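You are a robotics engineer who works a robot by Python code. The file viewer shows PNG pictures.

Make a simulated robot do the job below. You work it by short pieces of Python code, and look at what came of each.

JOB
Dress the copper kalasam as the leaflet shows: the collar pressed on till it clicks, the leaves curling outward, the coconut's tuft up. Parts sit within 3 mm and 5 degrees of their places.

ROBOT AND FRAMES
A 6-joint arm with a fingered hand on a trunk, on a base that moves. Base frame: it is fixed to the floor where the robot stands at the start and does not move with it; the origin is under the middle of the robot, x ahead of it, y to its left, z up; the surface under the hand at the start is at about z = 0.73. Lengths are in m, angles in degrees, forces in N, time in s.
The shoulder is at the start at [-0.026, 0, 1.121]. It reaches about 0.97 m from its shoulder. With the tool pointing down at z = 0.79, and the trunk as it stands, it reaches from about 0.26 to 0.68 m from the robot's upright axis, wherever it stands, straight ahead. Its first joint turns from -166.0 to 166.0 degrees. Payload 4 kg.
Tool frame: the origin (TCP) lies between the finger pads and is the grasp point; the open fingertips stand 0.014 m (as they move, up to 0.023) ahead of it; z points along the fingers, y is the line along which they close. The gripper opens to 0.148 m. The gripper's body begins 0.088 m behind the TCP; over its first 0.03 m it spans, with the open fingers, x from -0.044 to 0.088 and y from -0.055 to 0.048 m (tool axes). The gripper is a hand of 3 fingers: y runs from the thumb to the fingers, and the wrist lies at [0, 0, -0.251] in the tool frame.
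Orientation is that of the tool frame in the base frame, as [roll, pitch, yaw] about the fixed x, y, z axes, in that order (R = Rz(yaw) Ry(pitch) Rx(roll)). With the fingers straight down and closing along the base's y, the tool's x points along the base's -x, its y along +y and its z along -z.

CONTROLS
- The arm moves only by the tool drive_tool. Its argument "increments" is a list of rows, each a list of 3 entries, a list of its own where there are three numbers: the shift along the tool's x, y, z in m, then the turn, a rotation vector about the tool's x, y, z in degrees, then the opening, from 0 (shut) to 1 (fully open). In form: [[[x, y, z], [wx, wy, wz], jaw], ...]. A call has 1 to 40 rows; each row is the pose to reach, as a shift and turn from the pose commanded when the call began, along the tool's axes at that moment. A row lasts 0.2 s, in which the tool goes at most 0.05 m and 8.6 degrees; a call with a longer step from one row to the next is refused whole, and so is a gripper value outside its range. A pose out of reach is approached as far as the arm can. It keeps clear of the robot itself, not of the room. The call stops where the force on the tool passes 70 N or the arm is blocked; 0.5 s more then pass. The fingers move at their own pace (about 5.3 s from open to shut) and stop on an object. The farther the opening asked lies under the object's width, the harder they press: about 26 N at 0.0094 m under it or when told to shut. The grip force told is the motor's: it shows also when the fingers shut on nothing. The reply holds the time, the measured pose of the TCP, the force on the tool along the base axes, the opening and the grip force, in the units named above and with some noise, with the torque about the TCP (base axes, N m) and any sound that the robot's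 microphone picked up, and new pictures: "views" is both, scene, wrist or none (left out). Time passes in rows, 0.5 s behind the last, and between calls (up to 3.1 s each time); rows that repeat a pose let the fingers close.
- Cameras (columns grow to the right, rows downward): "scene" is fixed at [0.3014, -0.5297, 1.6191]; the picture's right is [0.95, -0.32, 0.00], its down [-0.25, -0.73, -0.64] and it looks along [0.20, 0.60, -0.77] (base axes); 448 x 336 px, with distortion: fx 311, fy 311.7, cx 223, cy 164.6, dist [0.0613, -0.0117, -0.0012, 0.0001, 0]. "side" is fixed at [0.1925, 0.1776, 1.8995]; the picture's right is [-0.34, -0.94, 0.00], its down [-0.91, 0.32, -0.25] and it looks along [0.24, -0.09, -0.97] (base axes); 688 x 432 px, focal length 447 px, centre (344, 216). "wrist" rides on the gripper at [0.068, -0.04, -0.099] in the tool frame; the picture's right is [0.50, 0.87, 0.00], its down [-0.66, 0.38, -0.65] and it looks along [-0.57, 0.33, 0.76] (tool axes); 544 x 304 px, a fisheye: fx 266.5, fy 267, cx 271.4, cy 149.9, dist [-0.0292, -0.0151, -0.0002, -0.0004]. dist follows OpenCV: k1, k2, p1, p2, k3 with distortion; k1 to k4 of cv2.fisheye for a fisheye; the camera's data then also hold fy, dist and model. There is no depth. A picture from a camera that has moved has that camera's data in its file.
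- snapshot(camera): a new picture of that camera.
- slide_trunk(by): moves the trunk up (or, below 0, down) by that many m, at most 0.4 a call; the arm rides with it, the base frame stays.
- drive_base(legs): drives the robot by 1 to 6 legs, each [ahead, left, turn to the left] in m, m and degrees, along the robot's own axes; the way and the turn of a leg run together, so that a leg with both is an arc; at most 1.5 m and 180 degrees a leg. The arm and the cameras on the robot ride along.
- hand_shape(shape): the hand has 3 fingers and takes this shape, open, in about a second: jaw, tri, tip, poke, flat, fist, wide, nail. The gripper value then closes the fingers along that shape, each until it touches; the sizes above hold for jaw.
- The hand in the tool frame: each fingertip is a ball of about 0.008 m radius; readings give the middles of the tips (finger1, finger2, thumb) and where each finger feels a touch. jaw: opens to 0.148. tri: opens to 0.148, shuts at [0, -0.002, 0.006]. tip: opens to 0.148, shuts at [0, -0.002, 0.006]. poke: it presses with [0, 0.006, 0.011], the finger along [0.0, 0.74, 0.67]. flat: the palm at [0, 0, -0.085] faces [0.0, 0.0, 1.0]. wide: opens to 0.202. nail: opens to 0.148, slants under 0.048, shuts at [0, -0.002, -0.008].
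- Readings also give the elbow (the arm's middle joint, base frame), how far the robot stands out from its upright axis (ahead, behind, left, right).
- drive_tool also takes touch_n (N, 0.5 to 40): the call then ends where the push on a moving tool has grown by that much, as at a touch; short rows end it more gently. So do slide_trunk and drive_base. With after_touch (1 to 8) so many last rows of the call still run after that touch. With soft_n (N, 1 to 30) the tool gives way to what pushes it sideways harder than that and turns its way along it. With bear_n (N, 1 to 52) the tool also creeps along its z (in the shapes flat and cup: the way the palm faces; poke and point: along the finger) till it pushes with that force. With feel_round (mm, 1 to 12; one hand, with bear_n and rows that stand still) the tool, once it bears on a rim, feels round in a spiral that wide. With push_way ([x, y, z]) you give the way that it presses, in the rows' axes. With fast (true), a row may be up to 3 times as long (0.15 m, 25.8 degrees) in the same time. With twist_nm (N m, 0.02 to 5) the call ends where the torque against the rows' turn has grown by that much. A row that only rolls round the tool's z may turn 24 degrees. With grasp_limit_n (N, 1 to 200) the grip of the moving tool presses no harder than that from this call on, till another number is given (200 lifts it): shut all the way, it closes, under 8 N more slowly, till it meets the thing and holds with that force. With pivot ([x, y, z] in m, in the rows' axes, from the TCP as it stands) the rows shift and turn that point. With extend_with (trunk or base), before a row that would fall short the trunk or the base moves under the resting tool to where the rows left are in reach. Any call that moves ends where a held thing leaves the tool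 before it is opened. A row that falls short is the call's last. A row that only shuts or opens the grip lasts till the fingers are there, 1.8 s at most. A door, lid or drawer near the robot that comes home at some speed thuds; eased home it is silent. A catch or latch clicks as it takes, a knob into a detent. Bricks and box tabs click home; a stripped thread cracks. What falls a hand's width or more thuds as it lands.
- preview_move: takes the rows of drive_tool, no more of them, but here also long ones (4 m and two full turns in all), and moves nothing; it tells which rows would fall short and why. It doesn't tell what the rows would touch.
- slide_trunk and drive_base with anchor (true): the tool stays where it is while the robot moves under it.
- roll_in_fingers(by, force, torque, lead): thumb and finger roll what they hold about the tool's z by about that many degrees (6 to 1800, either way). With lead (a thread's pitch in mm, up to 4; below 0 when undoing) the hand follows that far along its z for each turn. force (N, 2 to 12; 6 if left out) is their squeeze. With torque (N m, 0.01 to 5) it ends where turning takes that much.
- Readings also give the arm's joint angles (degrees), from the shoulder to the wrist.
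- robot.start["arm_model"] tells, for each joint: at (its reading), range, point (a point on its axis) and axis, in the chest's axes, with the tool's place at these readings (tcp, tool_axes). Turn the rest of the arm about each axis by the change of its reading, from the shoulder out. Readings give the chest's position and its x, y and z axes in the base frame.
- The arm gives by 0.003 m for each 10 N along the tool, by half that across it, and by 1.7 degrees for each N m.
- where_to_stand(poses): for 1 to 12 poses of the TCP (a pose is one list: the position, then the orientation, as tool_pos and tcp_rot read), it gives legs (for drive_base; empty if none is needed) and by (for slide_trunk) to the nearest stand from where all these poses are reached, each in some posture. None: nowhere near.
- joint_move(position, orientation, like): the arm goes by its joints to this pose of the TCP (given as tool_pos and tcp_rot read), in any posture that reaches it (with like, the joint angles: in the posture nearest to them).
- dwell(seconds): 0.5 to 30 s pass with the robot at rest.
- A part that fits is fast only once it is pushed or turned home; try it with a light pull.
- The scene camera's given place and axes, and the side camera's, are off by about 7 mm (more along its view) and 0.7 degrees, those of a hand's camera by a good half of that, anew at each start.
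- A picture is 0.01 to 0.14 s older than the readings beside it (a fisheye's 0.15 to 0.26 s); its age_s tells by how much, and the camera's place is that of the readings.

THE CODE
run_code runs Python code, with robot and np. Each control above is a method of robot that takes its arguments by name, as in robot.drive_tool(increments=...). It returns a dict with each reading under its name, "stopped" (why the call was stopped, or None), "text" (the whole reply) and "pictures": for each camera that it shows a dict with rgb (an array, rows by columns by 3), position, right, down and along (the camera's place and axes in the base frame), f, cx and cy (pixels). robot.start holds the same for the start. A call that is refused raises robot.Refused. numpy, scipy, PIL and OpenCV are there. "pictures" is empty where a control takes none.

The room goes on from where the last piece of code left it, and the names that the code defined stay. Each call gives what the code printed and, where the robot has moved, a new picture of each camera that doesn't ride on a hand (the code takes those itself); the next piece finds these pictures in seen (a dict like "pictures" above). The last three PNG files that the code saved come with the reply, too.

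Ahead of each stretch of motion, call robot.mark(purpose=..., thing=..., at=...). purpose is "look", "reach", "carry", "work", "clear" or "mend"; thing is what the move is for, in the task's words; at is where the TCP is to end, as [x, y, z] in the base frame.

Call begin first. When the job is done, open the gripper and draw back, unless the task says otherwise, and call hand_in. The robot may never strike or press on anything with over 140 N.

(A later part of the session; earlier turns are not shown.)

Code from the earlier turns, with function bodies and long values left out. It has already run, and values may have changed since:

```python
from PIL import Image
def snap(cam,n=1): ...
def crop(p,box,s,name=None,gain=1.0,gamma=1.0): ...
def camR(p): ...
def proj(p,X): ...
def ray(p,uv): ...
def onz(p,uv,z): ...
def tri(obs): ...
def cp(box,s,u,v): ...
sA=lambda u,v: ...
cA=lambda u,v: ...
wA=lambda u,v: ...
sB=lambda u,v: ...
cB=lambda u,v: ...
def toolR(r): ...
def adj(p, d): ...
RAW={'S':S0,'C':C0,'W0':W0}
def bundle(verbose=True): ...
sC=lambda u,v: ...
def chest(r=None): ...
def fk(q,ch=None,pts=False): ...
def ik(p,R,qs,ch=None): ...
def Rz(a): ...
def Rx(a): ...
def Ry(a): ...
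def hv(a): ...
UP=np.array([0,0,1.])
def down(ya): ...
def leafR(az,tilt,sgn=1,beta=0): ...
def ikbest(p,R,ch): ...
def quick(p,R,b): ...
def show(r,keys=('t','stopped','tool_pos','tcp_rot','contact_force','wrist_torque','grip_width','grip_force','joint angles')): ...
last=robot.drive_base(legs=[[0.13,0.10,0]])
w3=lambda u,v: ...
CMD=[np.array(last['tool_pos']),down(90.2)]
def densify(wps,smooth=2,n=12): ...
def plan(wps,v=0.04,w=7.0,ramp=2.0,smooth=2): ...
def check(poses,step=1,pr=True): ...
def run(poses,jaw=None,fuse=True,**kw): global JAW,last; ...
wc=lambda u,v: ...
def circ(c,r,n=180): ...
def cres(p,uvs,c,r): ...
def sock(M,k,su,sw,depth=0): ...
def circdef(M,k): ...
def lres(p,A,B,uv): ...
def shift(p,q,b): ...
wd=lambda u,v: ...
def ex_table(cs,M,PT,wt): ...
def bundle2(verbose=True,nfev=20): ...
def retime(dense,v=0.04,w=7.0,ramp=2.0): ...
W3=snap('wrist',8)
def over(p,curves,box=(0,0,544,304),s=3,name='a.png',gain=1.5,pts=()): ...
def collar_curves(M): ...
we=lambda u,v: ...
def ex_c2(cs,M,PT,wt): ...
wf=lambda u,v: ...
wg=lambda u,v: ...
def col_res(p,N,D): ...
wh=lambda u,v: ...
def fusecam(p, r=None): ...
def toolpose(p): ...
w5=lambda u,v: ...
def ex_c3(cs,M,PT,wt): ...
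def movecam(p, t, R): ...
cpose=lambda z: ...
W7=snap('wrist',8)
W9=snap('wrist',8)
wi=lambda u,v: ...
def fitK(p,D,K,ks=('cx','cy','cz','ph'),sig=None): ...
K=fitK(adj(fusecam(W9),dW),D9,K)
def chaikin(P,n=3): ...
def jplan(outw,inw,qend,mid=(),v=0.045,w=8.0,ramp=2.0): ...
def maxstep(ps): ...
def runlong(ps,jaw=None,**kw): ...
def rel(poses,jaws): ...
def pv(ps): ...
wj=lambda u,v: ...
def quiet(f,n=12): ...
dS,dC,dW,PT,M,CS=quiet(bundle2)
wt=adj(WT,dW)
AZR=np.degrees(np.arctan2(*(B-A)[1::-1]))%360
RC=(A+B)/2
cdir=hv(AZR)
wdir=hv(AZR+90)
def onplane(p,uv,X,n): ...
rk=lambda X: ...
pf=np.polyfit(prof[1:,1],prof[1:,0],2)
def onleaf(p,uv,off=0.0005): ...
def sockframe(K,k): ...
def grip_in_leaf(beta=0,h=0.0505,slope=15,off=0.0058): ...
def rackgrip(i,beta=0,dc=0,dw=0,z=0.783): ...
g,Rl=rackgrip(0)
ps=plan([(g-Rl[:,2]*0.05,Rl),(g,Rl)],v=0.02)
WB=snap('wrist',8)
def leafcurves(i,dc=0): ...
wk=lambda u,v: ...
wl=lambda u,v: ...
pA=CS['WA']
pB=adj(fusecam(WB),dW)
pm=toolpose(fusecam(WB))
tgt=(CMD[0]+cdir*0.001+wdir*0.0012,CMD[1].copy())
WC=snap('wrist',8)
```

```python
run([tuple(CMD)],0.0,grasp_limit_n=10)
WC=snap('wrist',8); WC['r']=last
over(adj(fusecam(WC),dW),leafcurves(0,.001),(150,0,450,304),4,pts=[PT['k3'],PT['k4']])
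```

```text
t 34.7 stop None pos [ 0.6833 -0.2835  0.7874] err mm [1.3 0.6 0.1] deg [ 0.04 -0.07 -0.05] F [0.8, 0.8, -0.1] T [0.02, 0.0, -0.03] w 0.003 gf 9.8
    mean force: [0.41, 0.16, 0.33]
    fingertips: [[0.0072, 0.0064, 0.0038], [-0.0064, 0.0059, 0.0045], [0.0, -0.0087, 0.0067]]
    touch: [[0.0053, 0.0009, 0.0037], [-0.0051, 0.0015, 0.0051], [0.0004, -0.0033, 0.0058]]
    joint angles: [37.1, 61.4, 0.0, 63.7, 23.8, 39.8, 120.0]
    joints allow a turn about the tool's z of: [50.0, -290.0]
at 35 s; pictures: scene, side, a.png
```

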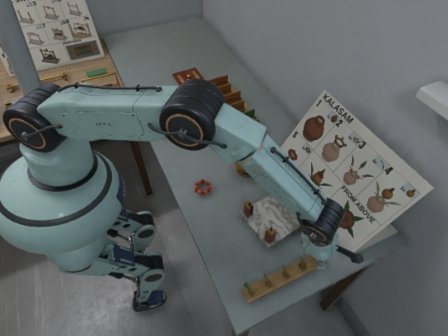

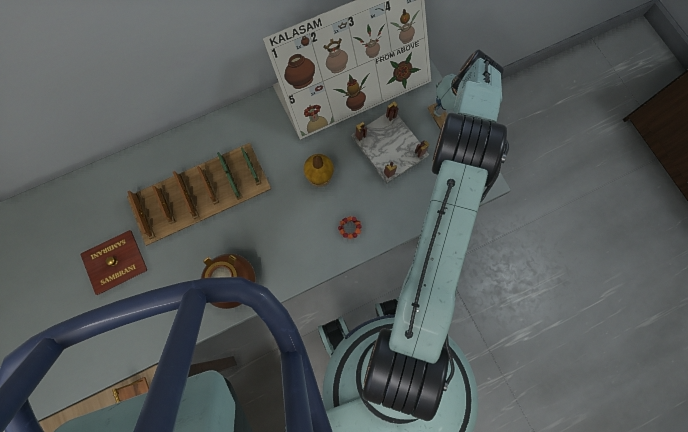

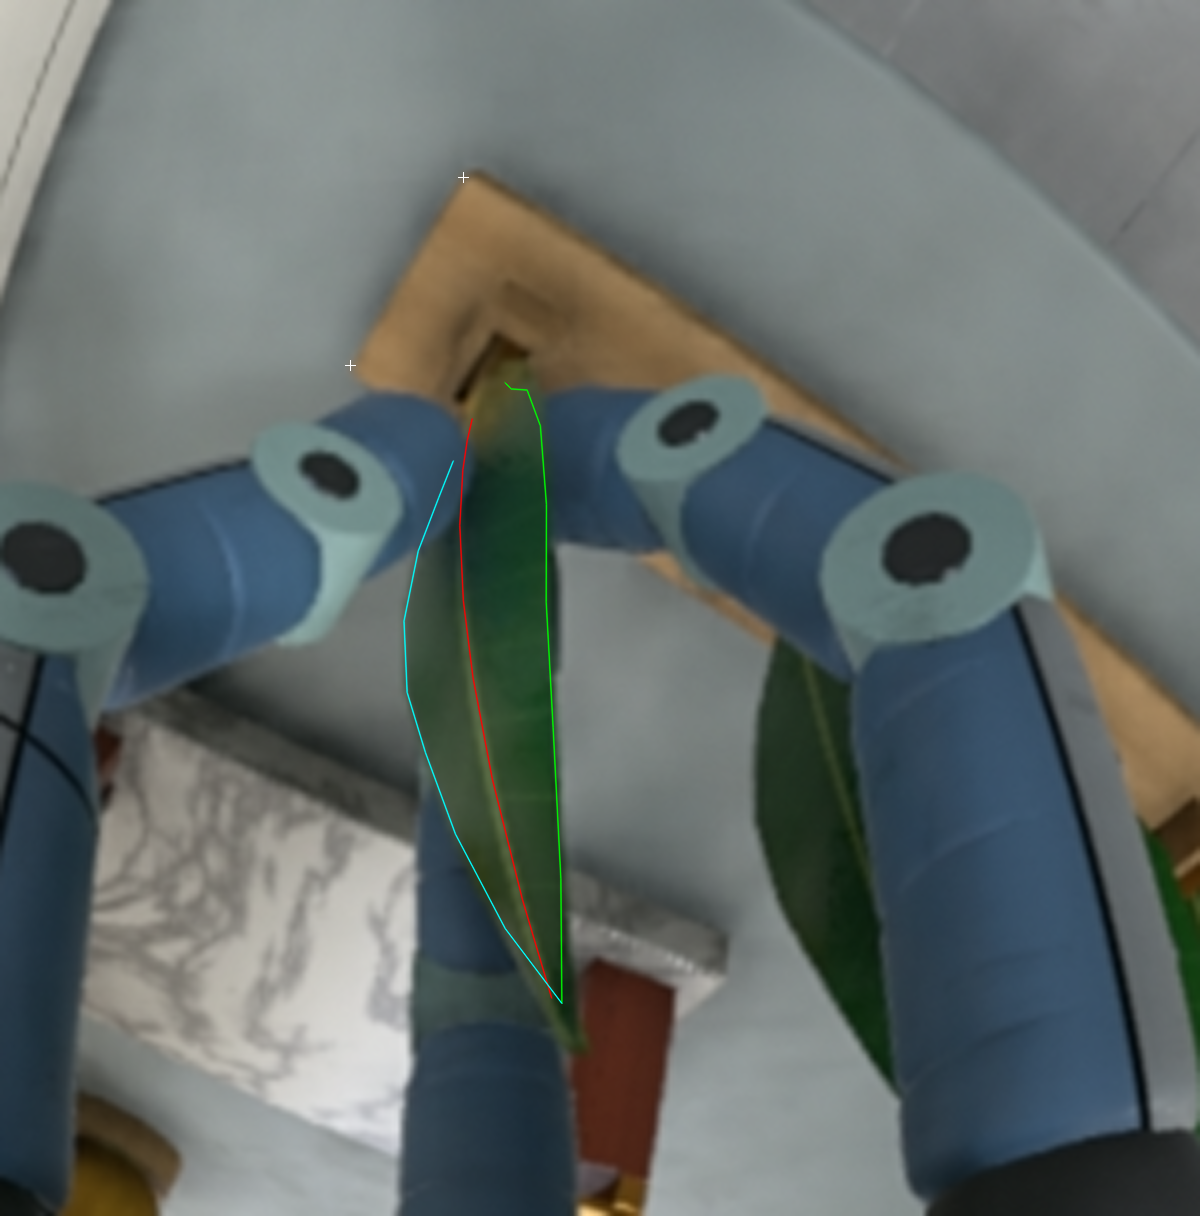

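```python
GP=[toolpose(fusecam(WC))]
o,Rs=sockframe(K,1); gp_,gR=grip_in_leaf(0)
robot.mark(purpose='carry',thing='leaf',at=(o+Rs@(gp_+[0,0,0.015])).tolist())
run(plan([(CMD[0]+UP*0.045,CMD[1])],v=0.012))
WD=snap('wrist',12); WD['r']=last
def pair(ps,box,s,name,gain=1.7,gamma=1):
    ims=[crop(p,box,s,None,gain,gamma) for p in ps]; im=Image.new('RGB',(sum(i.width for i in ims),ims[0].height))
    for k,i in enumerate(ims): im.paste(i,(k*i.width,0))
    im.save(name)
pair([WC,WD],(230,60,320,280),6,'a.png')
crop(WD,(245,70,305,130),18,'b.png',1.9)
```

```text
t 36.5 stop None pos [ 0.6816 -0.2818  0.8317] err mm [-0.9  2.1 -0.6] deg [-0.07 -0.05 -0.03] F [-0.4, -0.4, 0.2] T [-0.03, -0.03, -0.02] w 0.0034 gf 9.8
    fingertips: [[0.0072, 0.0053, 0.0045], [-0.006, 0.0051, 0.0049], [0.0, -0.0087, 0.0067]]
    touch: [[0.0054, 0.0009, 0.005], [-0.0051, 0.0004, 0.0053], [-0.0007, -0.0029, 0.0064]]
    joint angles: [37.3, 56.6, 0.0, 65.6, 22.5, 42.6, 121.5]
    joints allow a turn about the tool's z of: [50.0, -290.0]
at 36 s; pictures: scene, side, a.png, b.png
```

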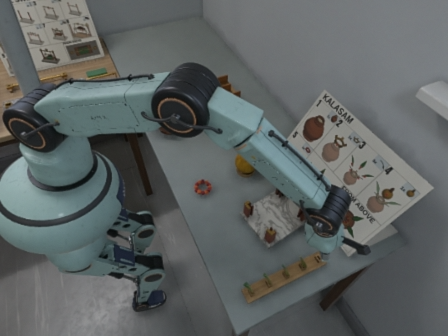

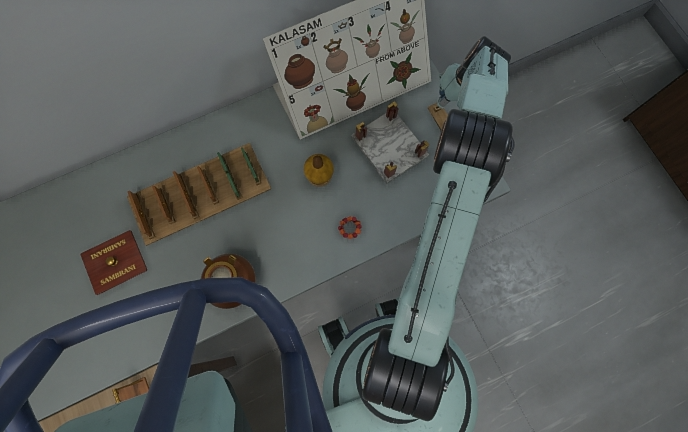

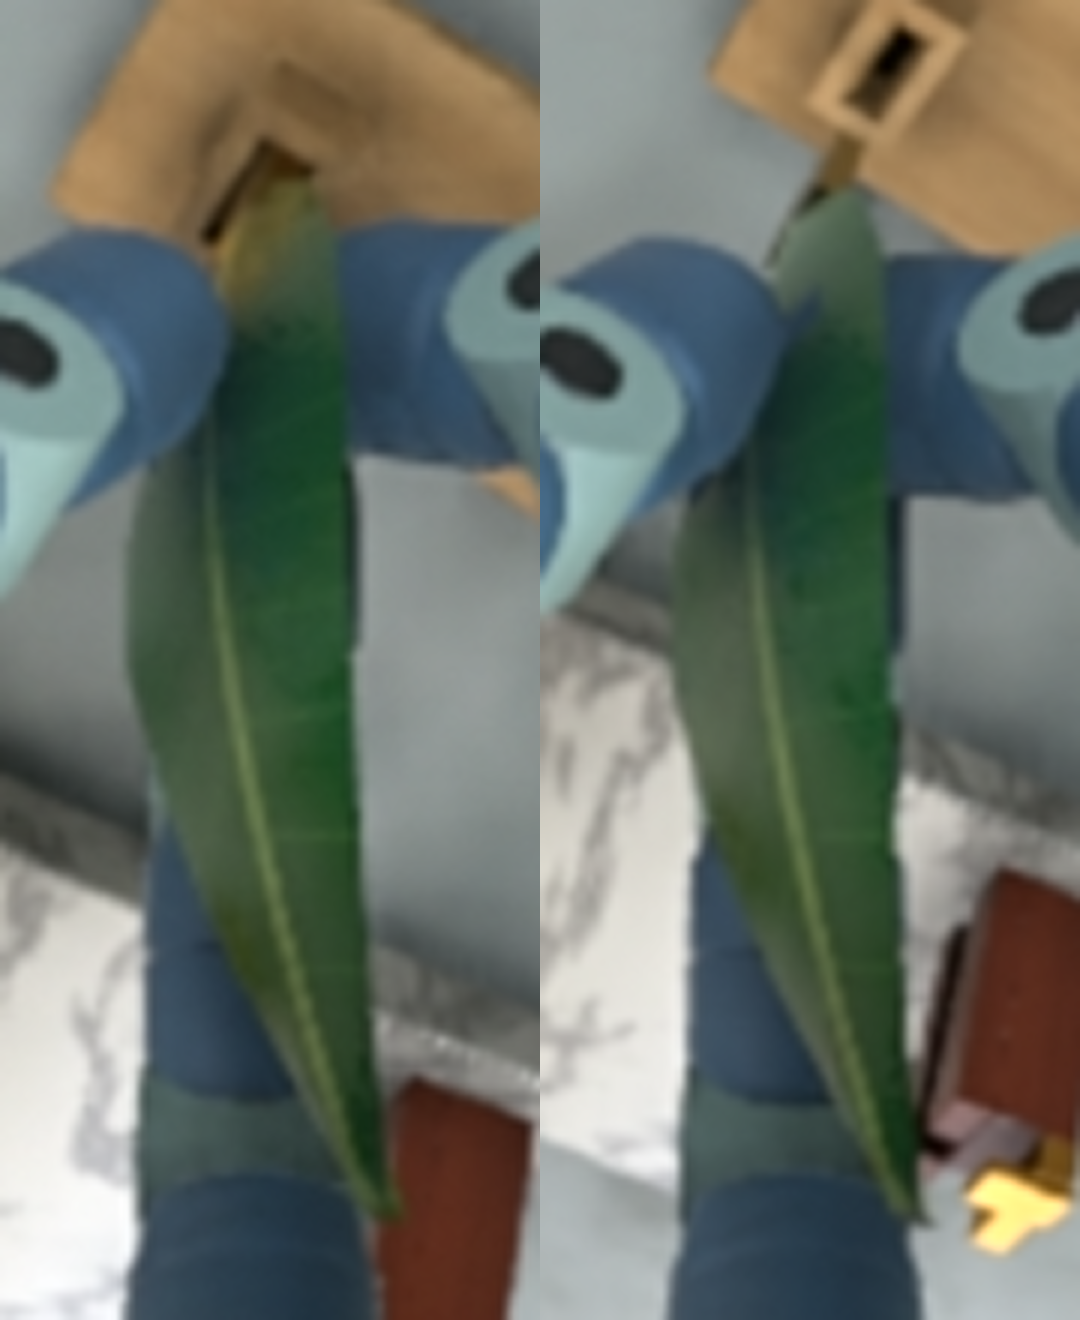

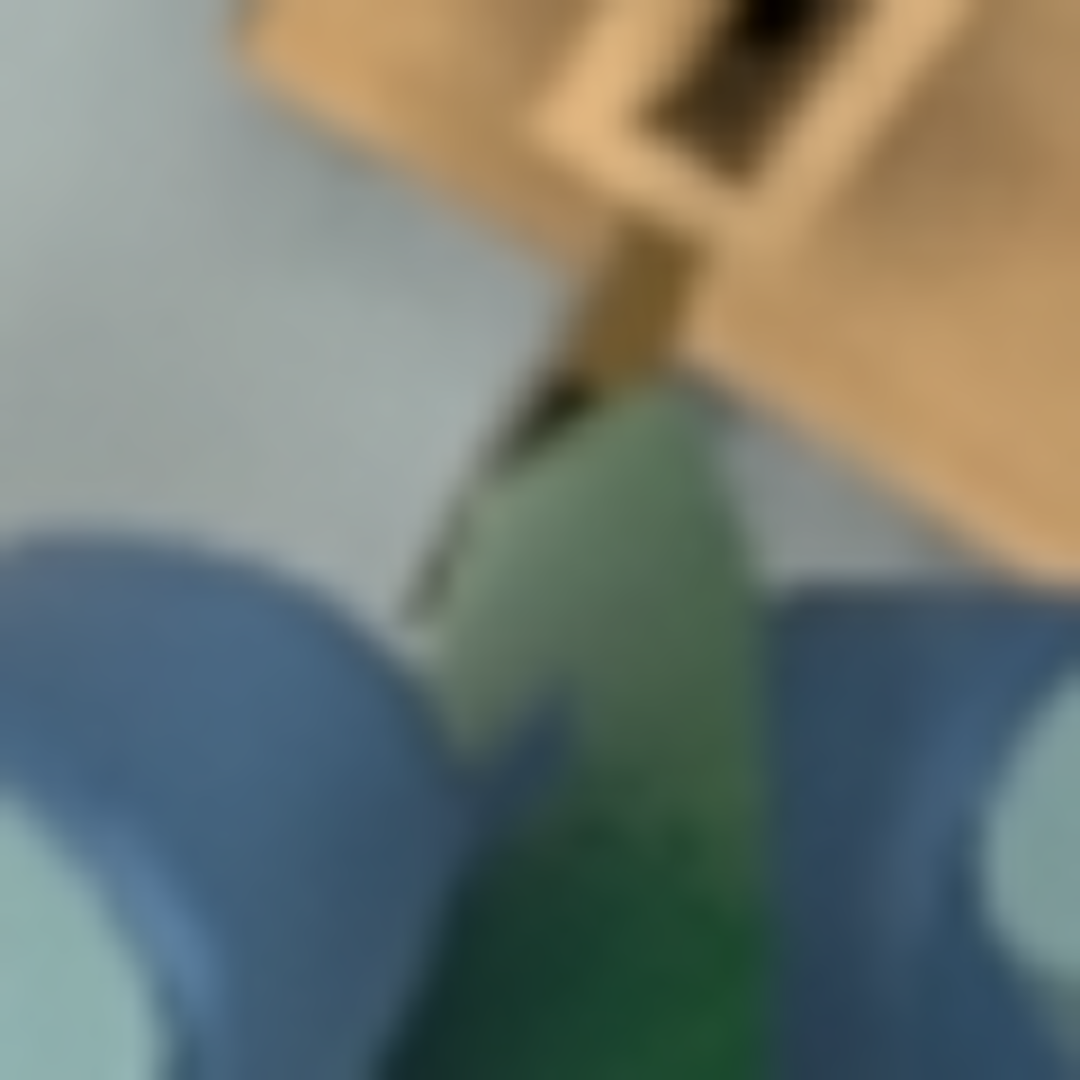

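```python
wm=lambda u,v:cp((245,70),18,u,v)
EX=np.array([1.,0,0])
for x in (0.004,0.005,0.006):
    P_=[onplane(wt,wm(*q),EX*x,EX) for q in [(668,228),(622,208),(715,250),(565,365),(668,370),(405,622)]]
    print(x,[p.round(4)[1:].tolist() for p in P_],np.degrees(np.arctan2(*(P_[1]-P_[3])[1:])).round(1),np.degrees(np.arctan2(*(P_[2]-P_[4])[1:])).round(1))
pD=adj(fusecam(WD),dW); pC=adj(fusecam(WC),dW)
wn=lambda u,v:cp((230,60),6,u-540,v); wo=lambda u,v:cp((230,60),6,u,v)
for z in (0.742,0.745):
    print(z,[rk(onz(pD,wn(*q),z))[:2] for q in [(897,18),(930,38),(877,122),(843,103)]],[rk(onz(pC,wo(*q),z))[:2] for q in [(268,135),(316,168),(198,236)]])
pt,Rt=GP[0]; print('tool at grasp',rk(pt))
for z in (0.7333,0.743,0.753): print(Rt.T@(np.r_[RC[:2],z]+cdir*-0.1095+wdir*0.001-pt))
print('tip',onplane(wt,wn(918,1222),EX*0,EX),onplane(wt,wo(388,1220),EX*0,EX))
crop(WD,(262,52,312,112),20,'a.png',1.9)
C3=snap('scene',12); crop(C3,(295,225,355,280),16,'b.png',1.6)
```

```text
0.004 [[0.0059, 0.0521], [0.0041, 0.0518], [0.0078, 0.0523], [0.0015, 0.038], [0.0054, 0.0413], [-0.004, 0.0178]] 10.3 12.0
0.005 [[0.0052, 0.0497], [0.0034, 0.0494], [0.007, 0.0499], [0.0009, 0.0358], [0.0047, 0.0391], [-0.0045, 0.0159]] 10.3 12.0
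0.006 [[0.0045, 0.0472], [0.0027, 0.0469], [0.0063, 0.0474], [0.0003, 0.0336], [0.0041, 0.0368], [-0.005, 0.014]] 10.3 12.0
0.742 [array([-0.1112,  0.0046]), array([-0.1064,  0.0048]), array([-0.106 , -0.0085]), array([-0.111 , -0.0089])] [array([-0.1126,  0.0045]), array([-0.1068,  0.0043]), array([-0.113 , -0.0091])]
0.745 [array([-0.1112,  0.0056]), array([-0.1065,  0.0057]), array([-0.1061, -0.0074]), array([-0.111 , -0.0078])] [array([-0.1125,  0.0058]), array([-0.1069,  0.0056]), array([-0.1129, -0.0076])]
tool at grasp [-0.1009  0.0003  0.7867]
[0.0008 0.0056 0.0538]
[0.0008 0.0031 0.0445]
[0.0008 0.0005 0.0348]
tip [ 0.      0.0082 -0.06  ] [ 0.      0.0089 -0.0597]
at 36 s; pictures: a.png, b.png
```

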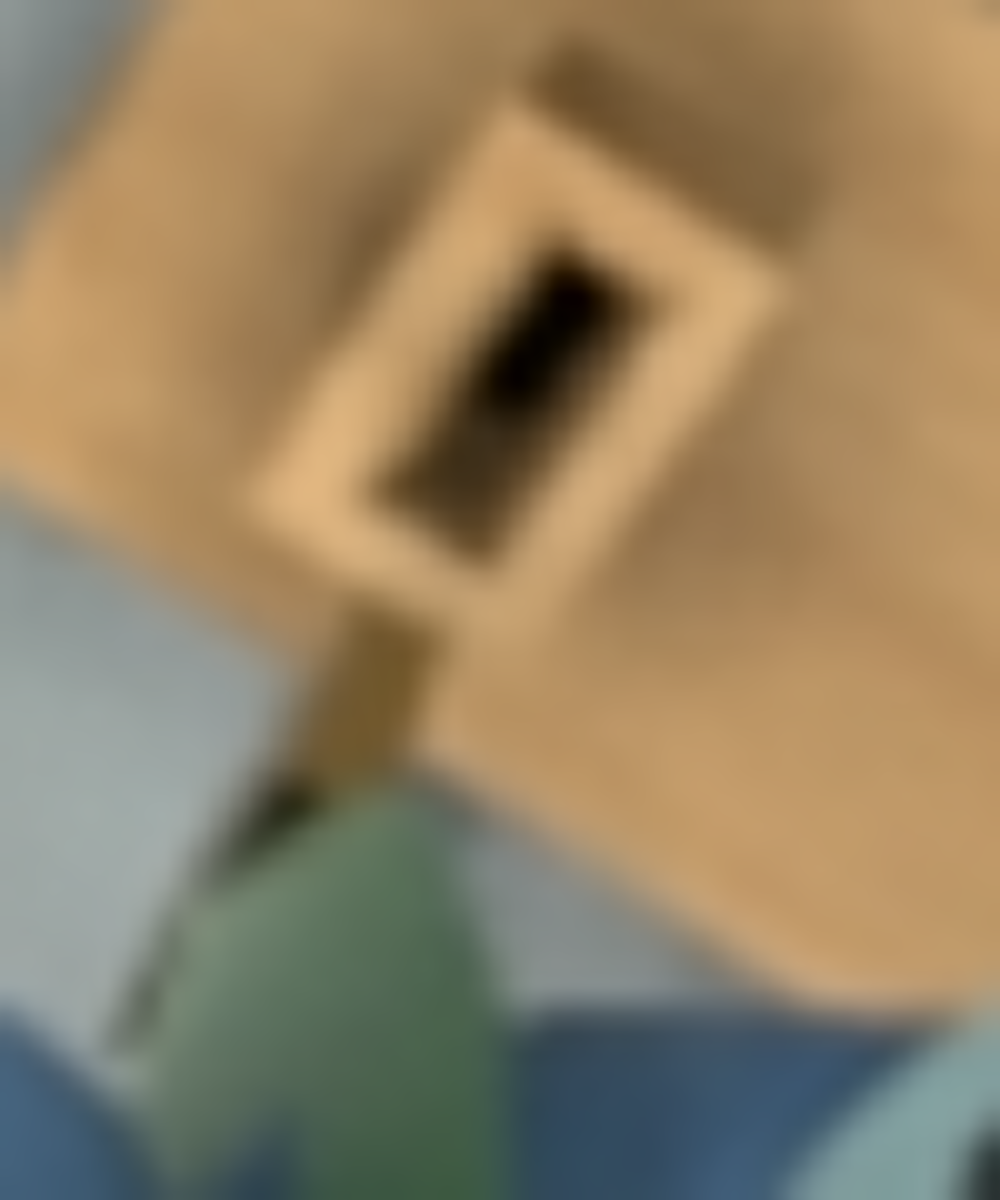

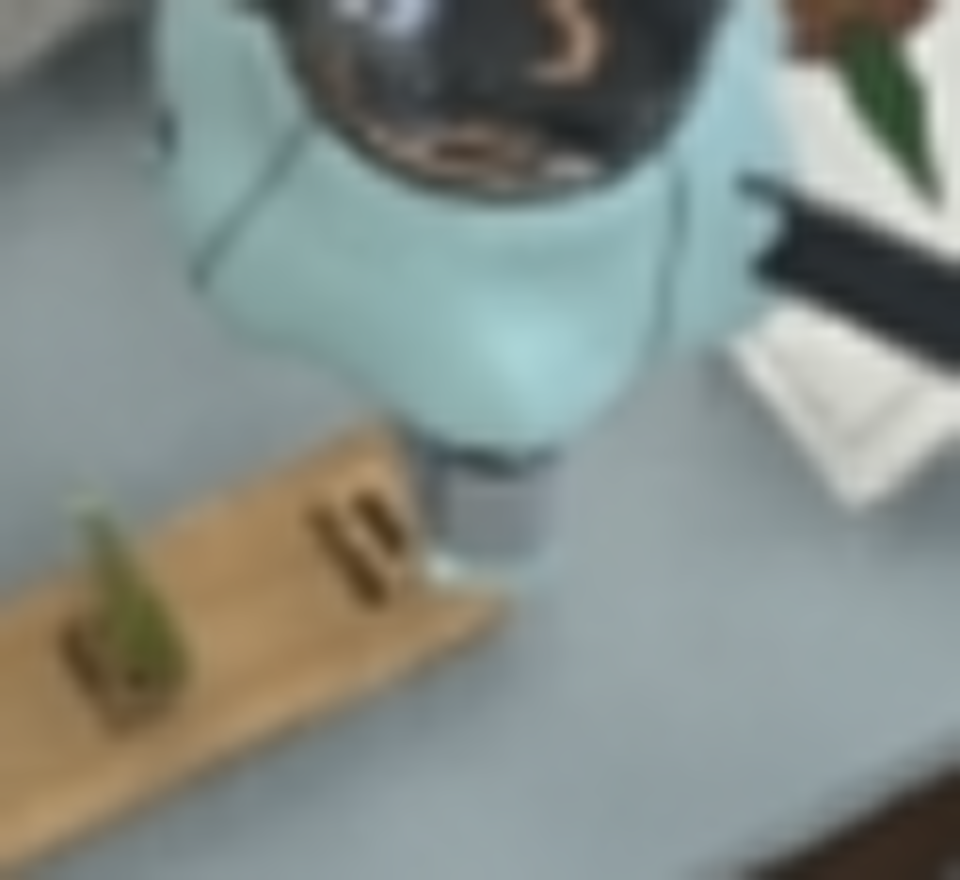

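```python
im=Image.new('RGB',(1800,1400))
im.paste(crop(W9,(288,4,333,39),20,None,2.2,0.8),(0,0)); im.paste(crop(W7,(304,27,352,64),18.75,None,2.2,0.8),(900,0))
im.paste(crop(W9,(185,50,230,85),20,None,2.2,0.8),(0,700)); im.paste(crop(W3,(305,4,350,42),18.4,None,2.2,0.8),(900,700)); im.save('a.png')
```

```text
at 36 s; pictures: a.png
```

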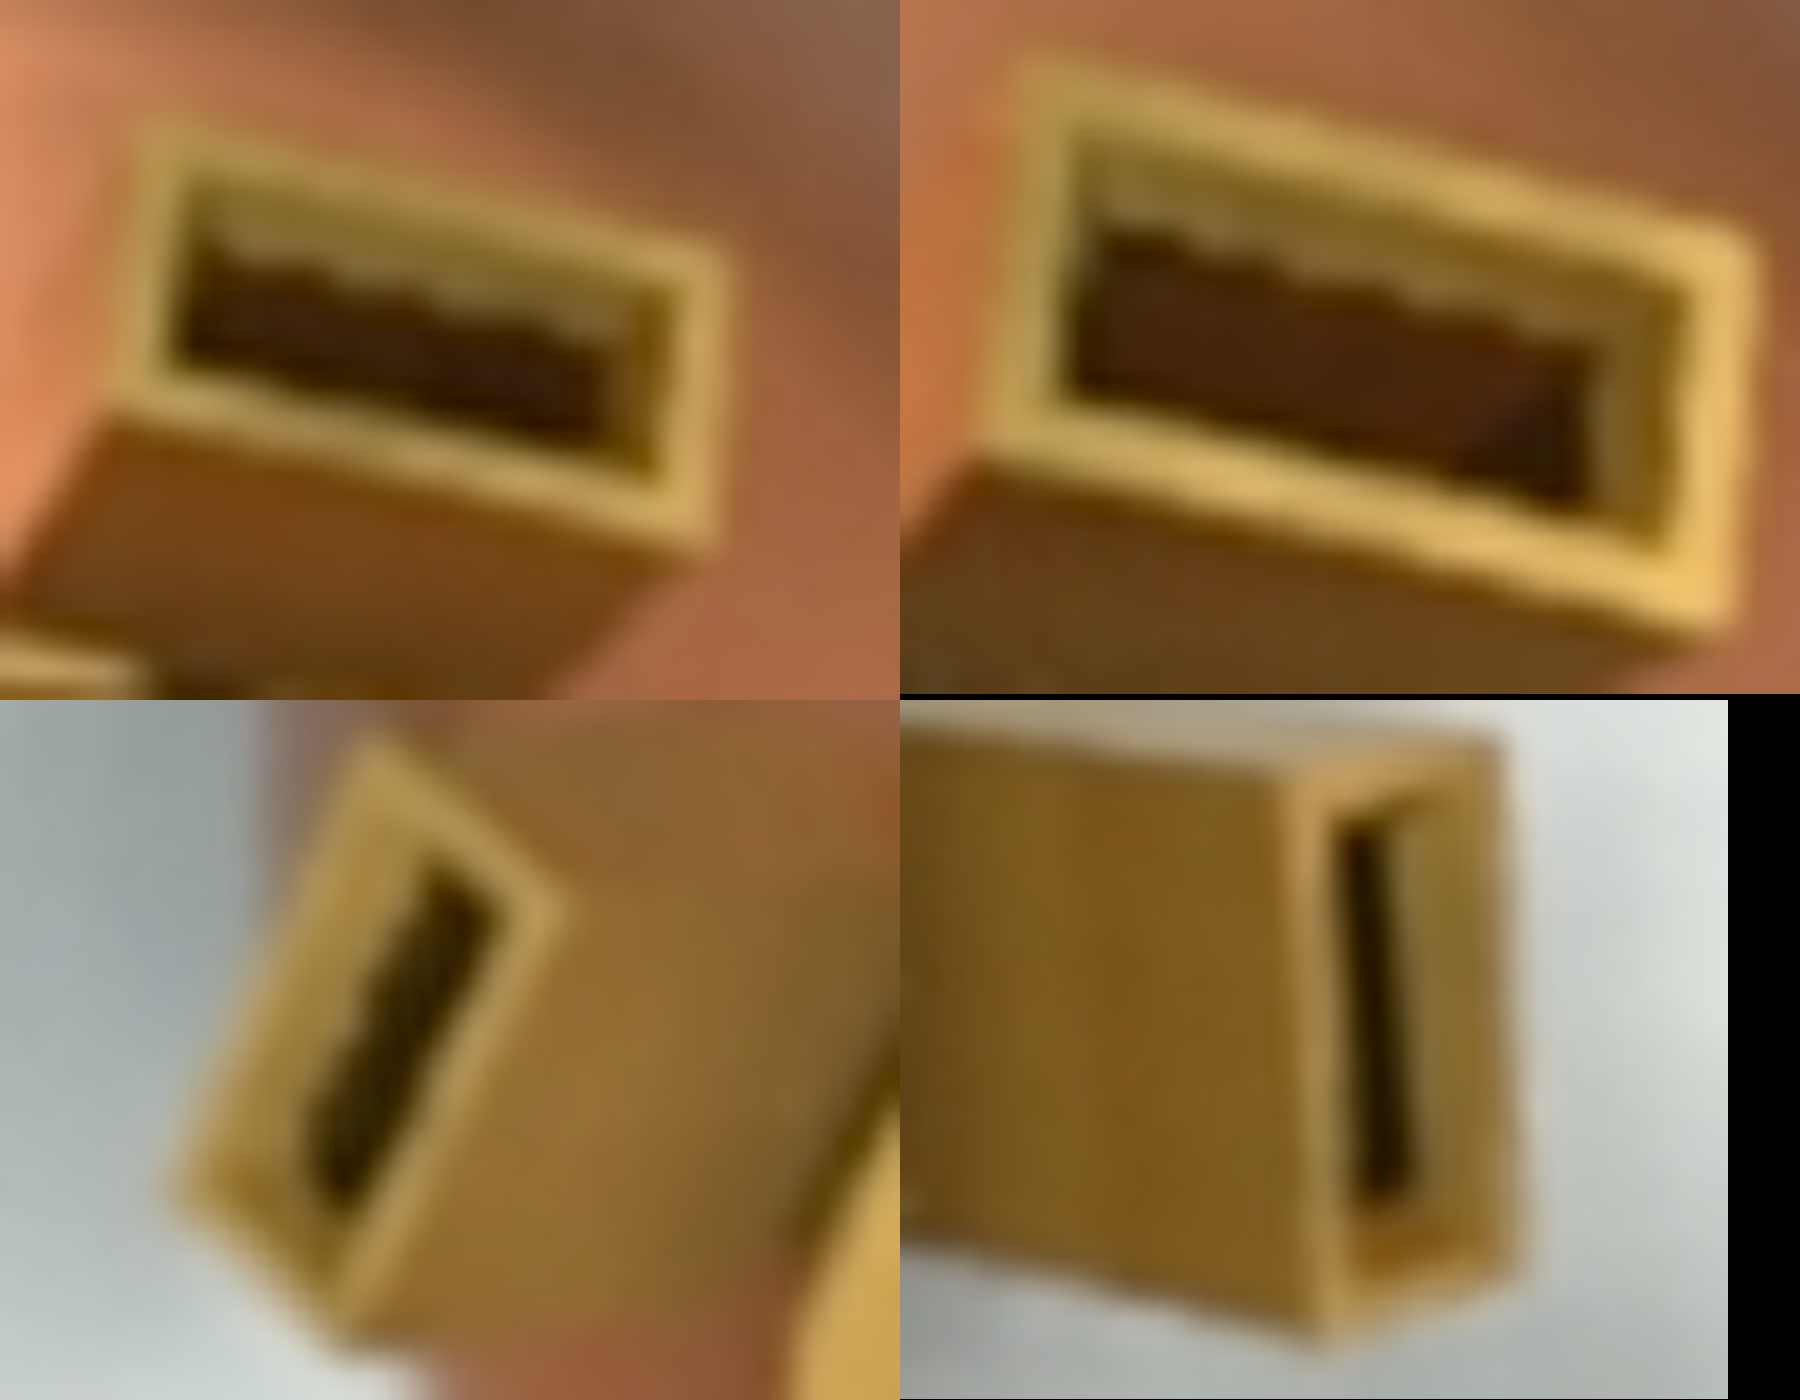

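```python
STEM=dict(p=np.array([0,0.0054,0.0505]),R=Rx(-11.5))
print(STEM['R'][:,2])
def inspose(K,k,d,ST=None,dx=0,dy=0):
    ST=ST or STEM; o,Rs=sockframe(K,k); R=Rs@ST['R'].T
    return o+Rs@np.array([dx,dy,d])-R@ST['p'],R
LN=np.cross(PT['lfBR']-PT['lfBL'],PT['lfTL']-PT['lfBL']); LN/=np.linalg.norm(LN); LN*=np.sign(LN[2])
def placed_pts(k):
    o,Rs=sockframe(K,k); return [o+Rs@np.array([0,3.2*max(0,s)**2,-s]) for s in np.linspace(0,.092,8)]
def clear(ps,held=True,placed=(),rackleft=(),coconut=True):
    out={}
    hand=[([0,0,0],.016),([0,-.05,-.045],.014),([.045,.026,-.045],.014),([-.045,.026,-.045],.014),([0,-.03,-.02],.012),([.026,.015,-.02],.012),([-.026,.015,-.02],.012),([0,0,-.11],.052),([.068,-.04,-.105],.03),([0,0,-.18],.045),([0,0,-.251],.06)]+([([0,.005,.05],.006),([0,0,.025],.012)] if held else [])
    for p,R in ps:
        for c,r in hand:
            X=p+R@np.array(c); d={'leaflet':(X-PT['lfBL'])@LN-r}
            if coconut: d['coco']=min(np.linalg.norm(X-[.618,.097,.85])-.015,np.linalg.norm(X-[.618,.097,.785])-.045)-r
            d['panels']=X[2]-r-.80
            d['collar']=np.hypot(max(0,np.hypot(X[0]-K['cx'],X[1]-K['cy'])-.055),max(0,X[2]-.866))-r
            for k in placed: d['leaf%d'%k]=min(np.linalg.norm(X-y) for y in placed_pts(k))-r-.014
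            for i in rackleft: d['rack%d'%i]=min(np.linalg.norm(X-y) for y in leafcurves(i)[0])-r-.005
            for k,v in d.items(): out[k]=min(out.get(k,9),round(float(v),3))
    print(out); return out
ps=jplan([(CMD[0]+UP*0.08,CMD[1]),(CMD[0]+UP*0.16,CMD[1])],[(inspose(K,1,-0.05)[0]+UP*.03,inspose(K,1,0)[1]),inspose(K,1,-0.014)],[-64,64,0,58,-29,104,-21],w=8.2)
Q=check(ps); print(maxstep(ps)); cl=clear(ps,rackleft=[1,2])
for (p,R),q in list(zip(ps,Q))[::4]: print(p.round(3),R[:,2].round(2),q[:7].round(0))
if pv(ps) and maxstep(ps)[1]<8.6 and maxstep(ps)[0]<.05 and min(cl.values())>0:
    runlong(ps)
    WE=snap('wrist',12); WE['r']=last
    over(adj(fusecam(WE),dW),collar_curves(K),(150,0,350,150),7)
    pair([WD,WE],(230,40,320,280),6,'b.png')
```

```text
[0.     0.1994 0.9799]
rows 39 max err 0.0 min margin 11.5 max dq [3. 4. 0. 3. 2. 4. 5.] end [-63.  60.   0.  64. -28.  99. -20.] min|q6| 43.0
(np.float64(0.0447743366520244), np.float64(8.158869227093762))
{'leaflet': 0.061, 'coco': 0.056, 'panels': -0.016, 'collar': 0.004, 'rack1': 0.045, 'rack2': 0.09}
[ 0.683 -0.283  0.839] [ 0.26  0.03 -0.97] [ 37.  56.   0.  66.  22.  43. 122.]
[ 0.696 -0.245  0.96 ] [ 0.22  0.06 -0.97] [ 35.  46.   0.  63.  17.  57. 121.]
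[ 0.721 -0.118  0.946] [ 0.05  0.12 -0.99] [ 23.  47.   0.  62.  12.  64. 104.]
[0.721 0.004 0.931] [-0.11  0.1  -0.99] [11. 48.  0. 61.  6. 71. 87.]
[0.701 0.118 0.921] [-0.25  0.01 -0.97] [-1. 49.  0. 60.  1. 77. 69.]
[0.663 0.22  0.917] [-0.34 -0.14 -0.93] [-14.  51.   0.  60.  -5.  83.  51.]
[0.612 0.312 0.92 ] [-0.35 -0.32 -0.88] [-26.  53.   0.  59. -10.  89.  33.]
[0.55  0.392 0.928] [-0.29 -0.5  -0.81] [-39.  55.   0.  58. -16.  95.  14.]
[0.476 0.461 0.941] [-0.14 -0.66 -0.73] [-52.  57.   0.  58. -22. 100.  -5.]
[0.404 0.5   0.925] [ 0.05 -0.76 -0.65] [-64.  60.   0.  62. -28. 101. -21.]
every row is in reach
fingertips at the last pose, as now bent (base frame): [[0.394, 0.493, 0.904], [0.407, 0.493, 0.904], [0.402, 0.483, 0.913]]
at 36 s; pictures: scene, side
```

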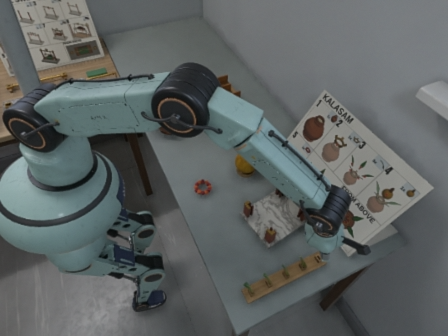

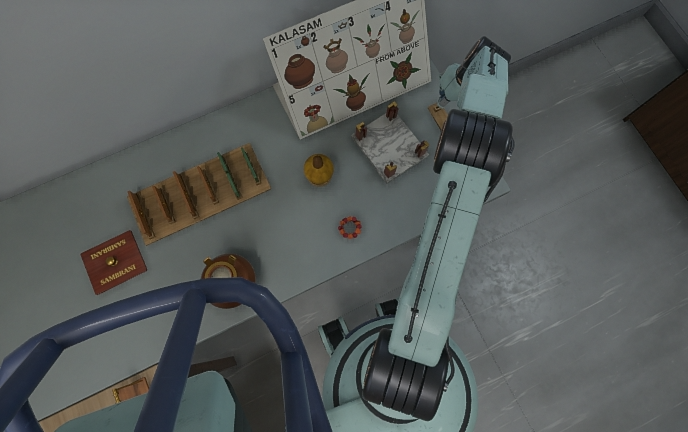

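```python
def clear(ps,held=True,placed=(),rackleft=(),coconut=True):
    out={}
    hand=[([0,0,0],.016),([0,-.05,-.045],.014),([.045,.026,-.045],.014),([-.045,.026,-.045],.014),([0,-.03,-.02],.012),([.026,.015,-.02],.012),([-.026,.015,-.02],.012),([0,0,-.11],.052),([.068,-.04,-.105],.03),([0,0,-.18],.045),([0,0,-.251],.06)]+([([0,.005,.05],.006),([0,0,.025],.012)] if held else [])
    pl={k:np.array(placed_pts(k)) for k in placed}; rl={i:leafcurves(i)[0] for i in rackleft}
    for p,R in ps:
        for c,r in hand:
            X=p+R@np.array(c); d={'leaflet':(X-PT['lfBL'])@LN-r}
            if coconut: d['coco']=min(np.linalg.norm(X-[.618,.097,.85])-.015,np.linalg.norm(X-[.618,.097,.785])-.045)-r
            if X[1]>-0.235 and X[0]>.48: d['panels']=X[2]-r-.795
            d['collar']=np.hypot(max(0,np.hypot(X[0]-K['cx'],X[1]-K['cy'])-.055),max(0,X[2]-.866))-r
            for k in placed: d['leaf%d'%k]=np.linalg.norm(X-pl[k],axis=1).min()-r-.014
            for i in rackleft: d['rack%d'%i]=np.linalg.norm(X-rl[i],axis=1).min()-r-.005
            for k,v in d.items(): out[k]=min(out.get(k,9),round(float(v),3))
    print(out); return out
def okpath(ps,**kw):
    Q=check(ps); ms=maxstep(ps); cl=clear(ps,**kw)
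    print([p.round(2).tolist() for p,R in ps[::4]],np.round(ms,3))
    return pv(ps) and ms[1]<8.6 and ms[0]<.05 and min(cl.values())>0 and Q[:,8].min()>2
ps=jplan([(CMD[0]+UP*0.06,CMD[1]),(CMD[0]+UP*0.12,CMD[1])],[(inspose(K,1,-0.05)[0]+UP*.03,inspose(K,1,0)[1]),inspose(K,1,-0.014)],[-64,64,0,58,-29,104,-21],mid=[[-13,37,0,78,-5,78,51]],w=8.2)
if okpath(ps,rackleft=[1,2]):
    runlong(ps)
    WE=snap('wrist',12); WE['r']=last
    over(adj(fusecam(WE),dW),collar_curves(K),(150,0,350,150),7)
    pair([WD,WE],(230,40,320,280),6,'b.png')
```

```text
rows 39 max err 0.0 min margin 11.1 max dq [3. 4. 0. 2. 2. 4. 5.] end [-63.  60.   0.  64. -28.  99. -20.] min|q6| 43.0
{'leaflet': 0.098, 'coco': 0.041, 'collar': 0.004, 'rack1': 0.044, 'rack2': 0.09, 'panels': 0.088}
[[0.68, -0.28, 0.84], [0.7, -0.22, 0.94], [0.7, -0.09, 0.94], [0.69, 0.02, 0.95], [0.66, 0.12, 0.95], [0.62, 0.21, 0.95], [0.58, 0.29, 0.96], [0.53, 0.38, 0.96], [0.47, 0.45, 0.96], [0.4, 0.5, 0.92]] [0.044 8.017]
every row is in reach
fingertips at the last pose, as now bent (base frame): [[0.394, 0.493, 0.904], [0.407, 0.493, 0.904], [0.402, 0.483, 0.913]]
t 44.5 stop None pos [0.4018 0.4933 0.9097] err mm [-2.  -0.7 -1.5] deg [-0.19  0.29 -0.07] F [-0.1, 0.3, -0.8] T [0.01, -0.05, 0.0] w 0.0027 gf 9.8
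    fingertips: [[0.0056, 0.0067, 0.0036], [-0.0063, 0.0063, 0.0043], [0.0, -0.0087, 0.0067]]
    touch: [[0.0046, 0.0025, 0.0047], [-0.0041, 0.0017, 0.0052], [0.0002, -0.0024, 0.0058]]
    joint angles: [-63.4, 60.3, 0.0, 63.5, -27.6, 99.2, -20.1]
    joints allow a turn about the tool's z of: [190.0, -150.0]
at 44 s; pictures: scene, side, a.png, b.png
```

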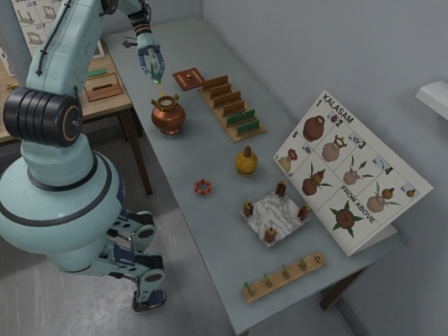

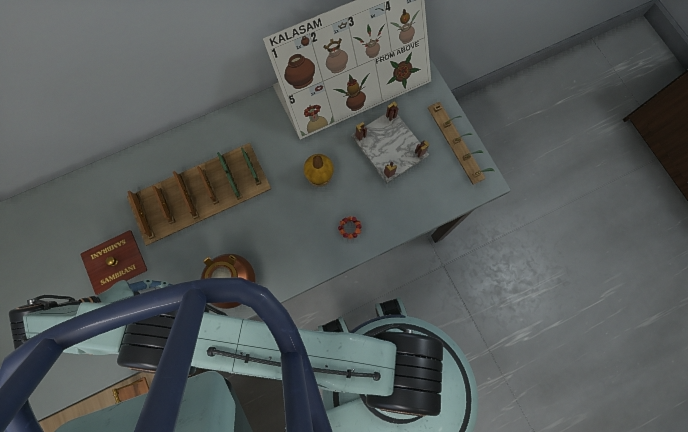

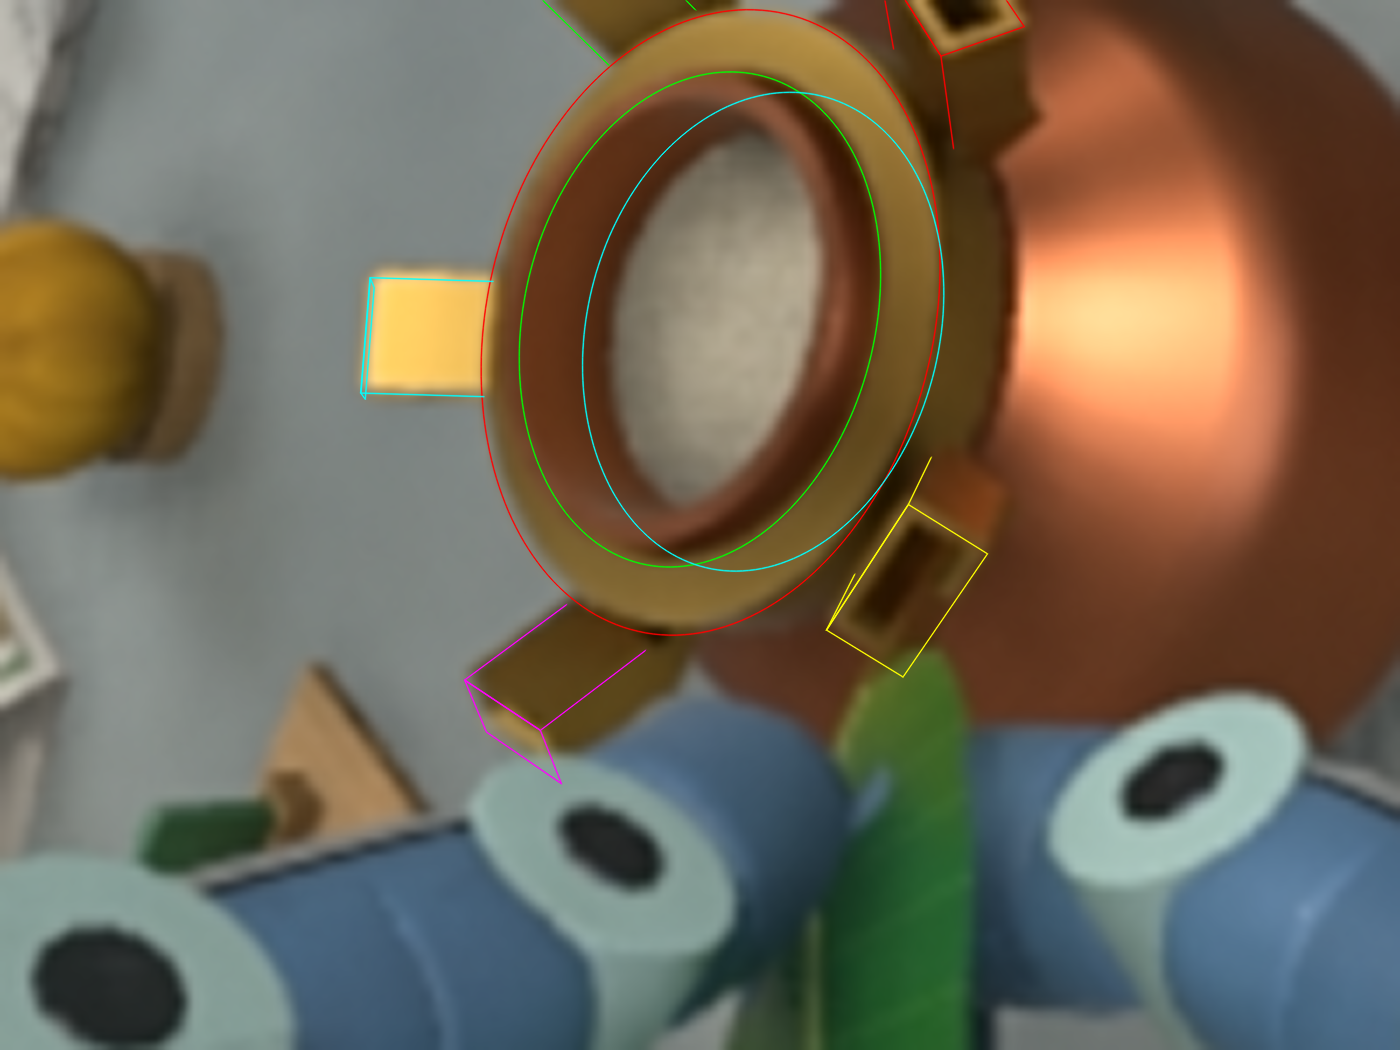

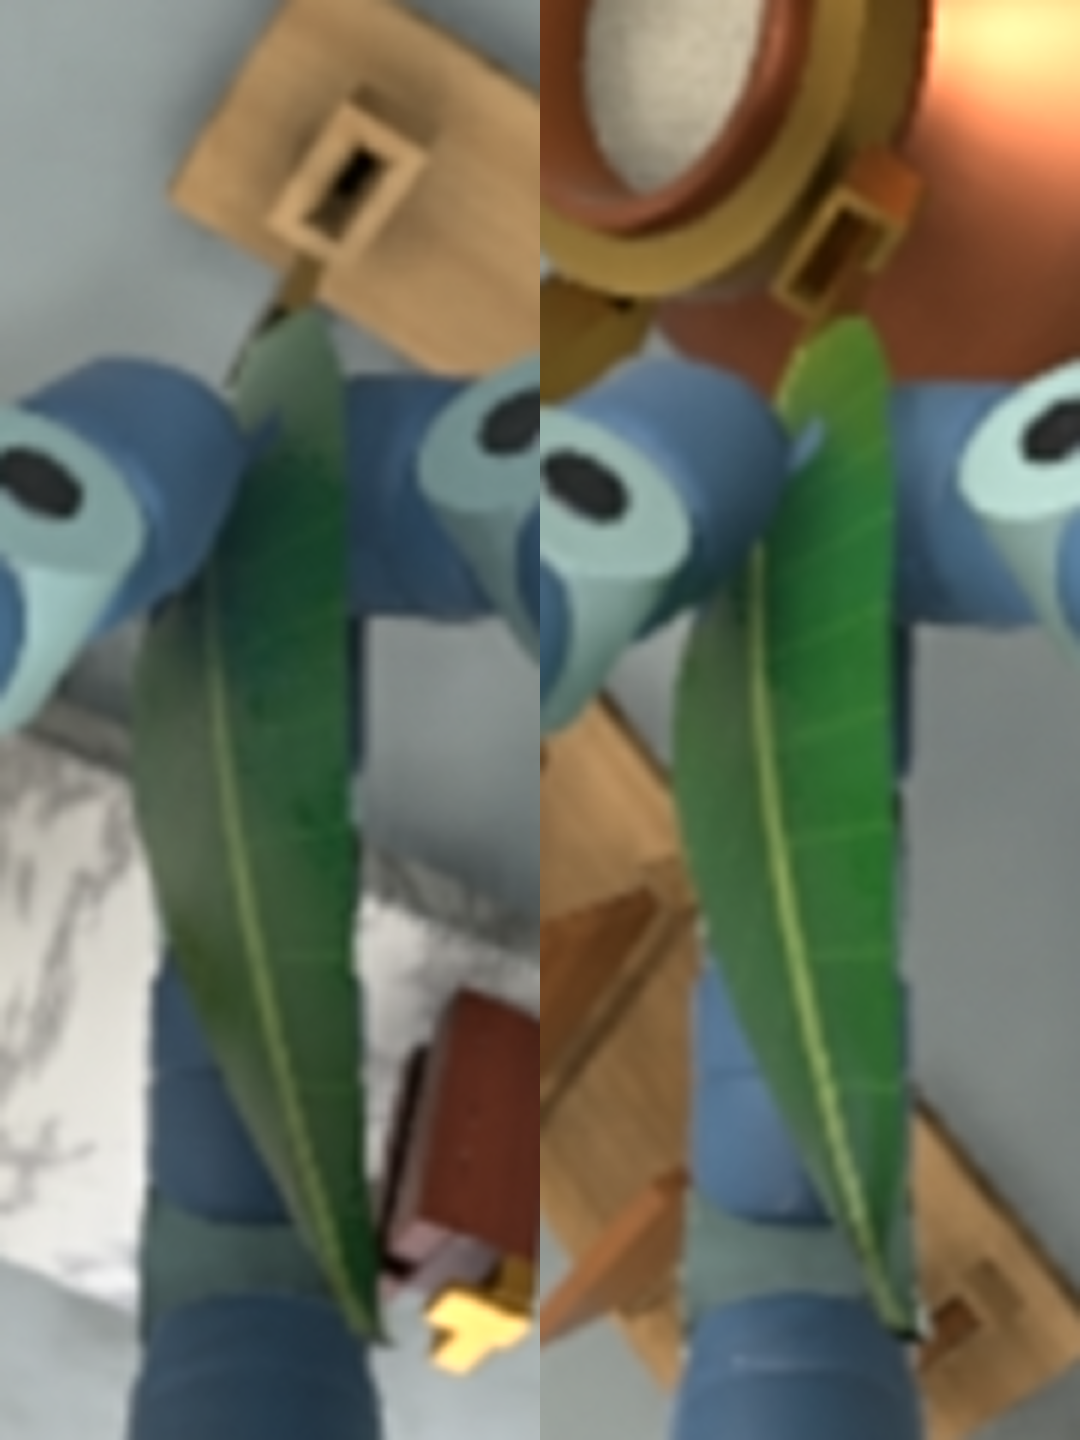

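```python
crop(WE,(255,60,305,115),24,'a.png',2.6,0.85)
crop(WE,(195,0,305,115),12,'b.png',2.0,0.85)
C4=snap('scene',20); crop(C4,(143,66,187,114),24,'c.png',1.5)
```

```text
at 44 s; pictures: a.png, b.png, c.png
```

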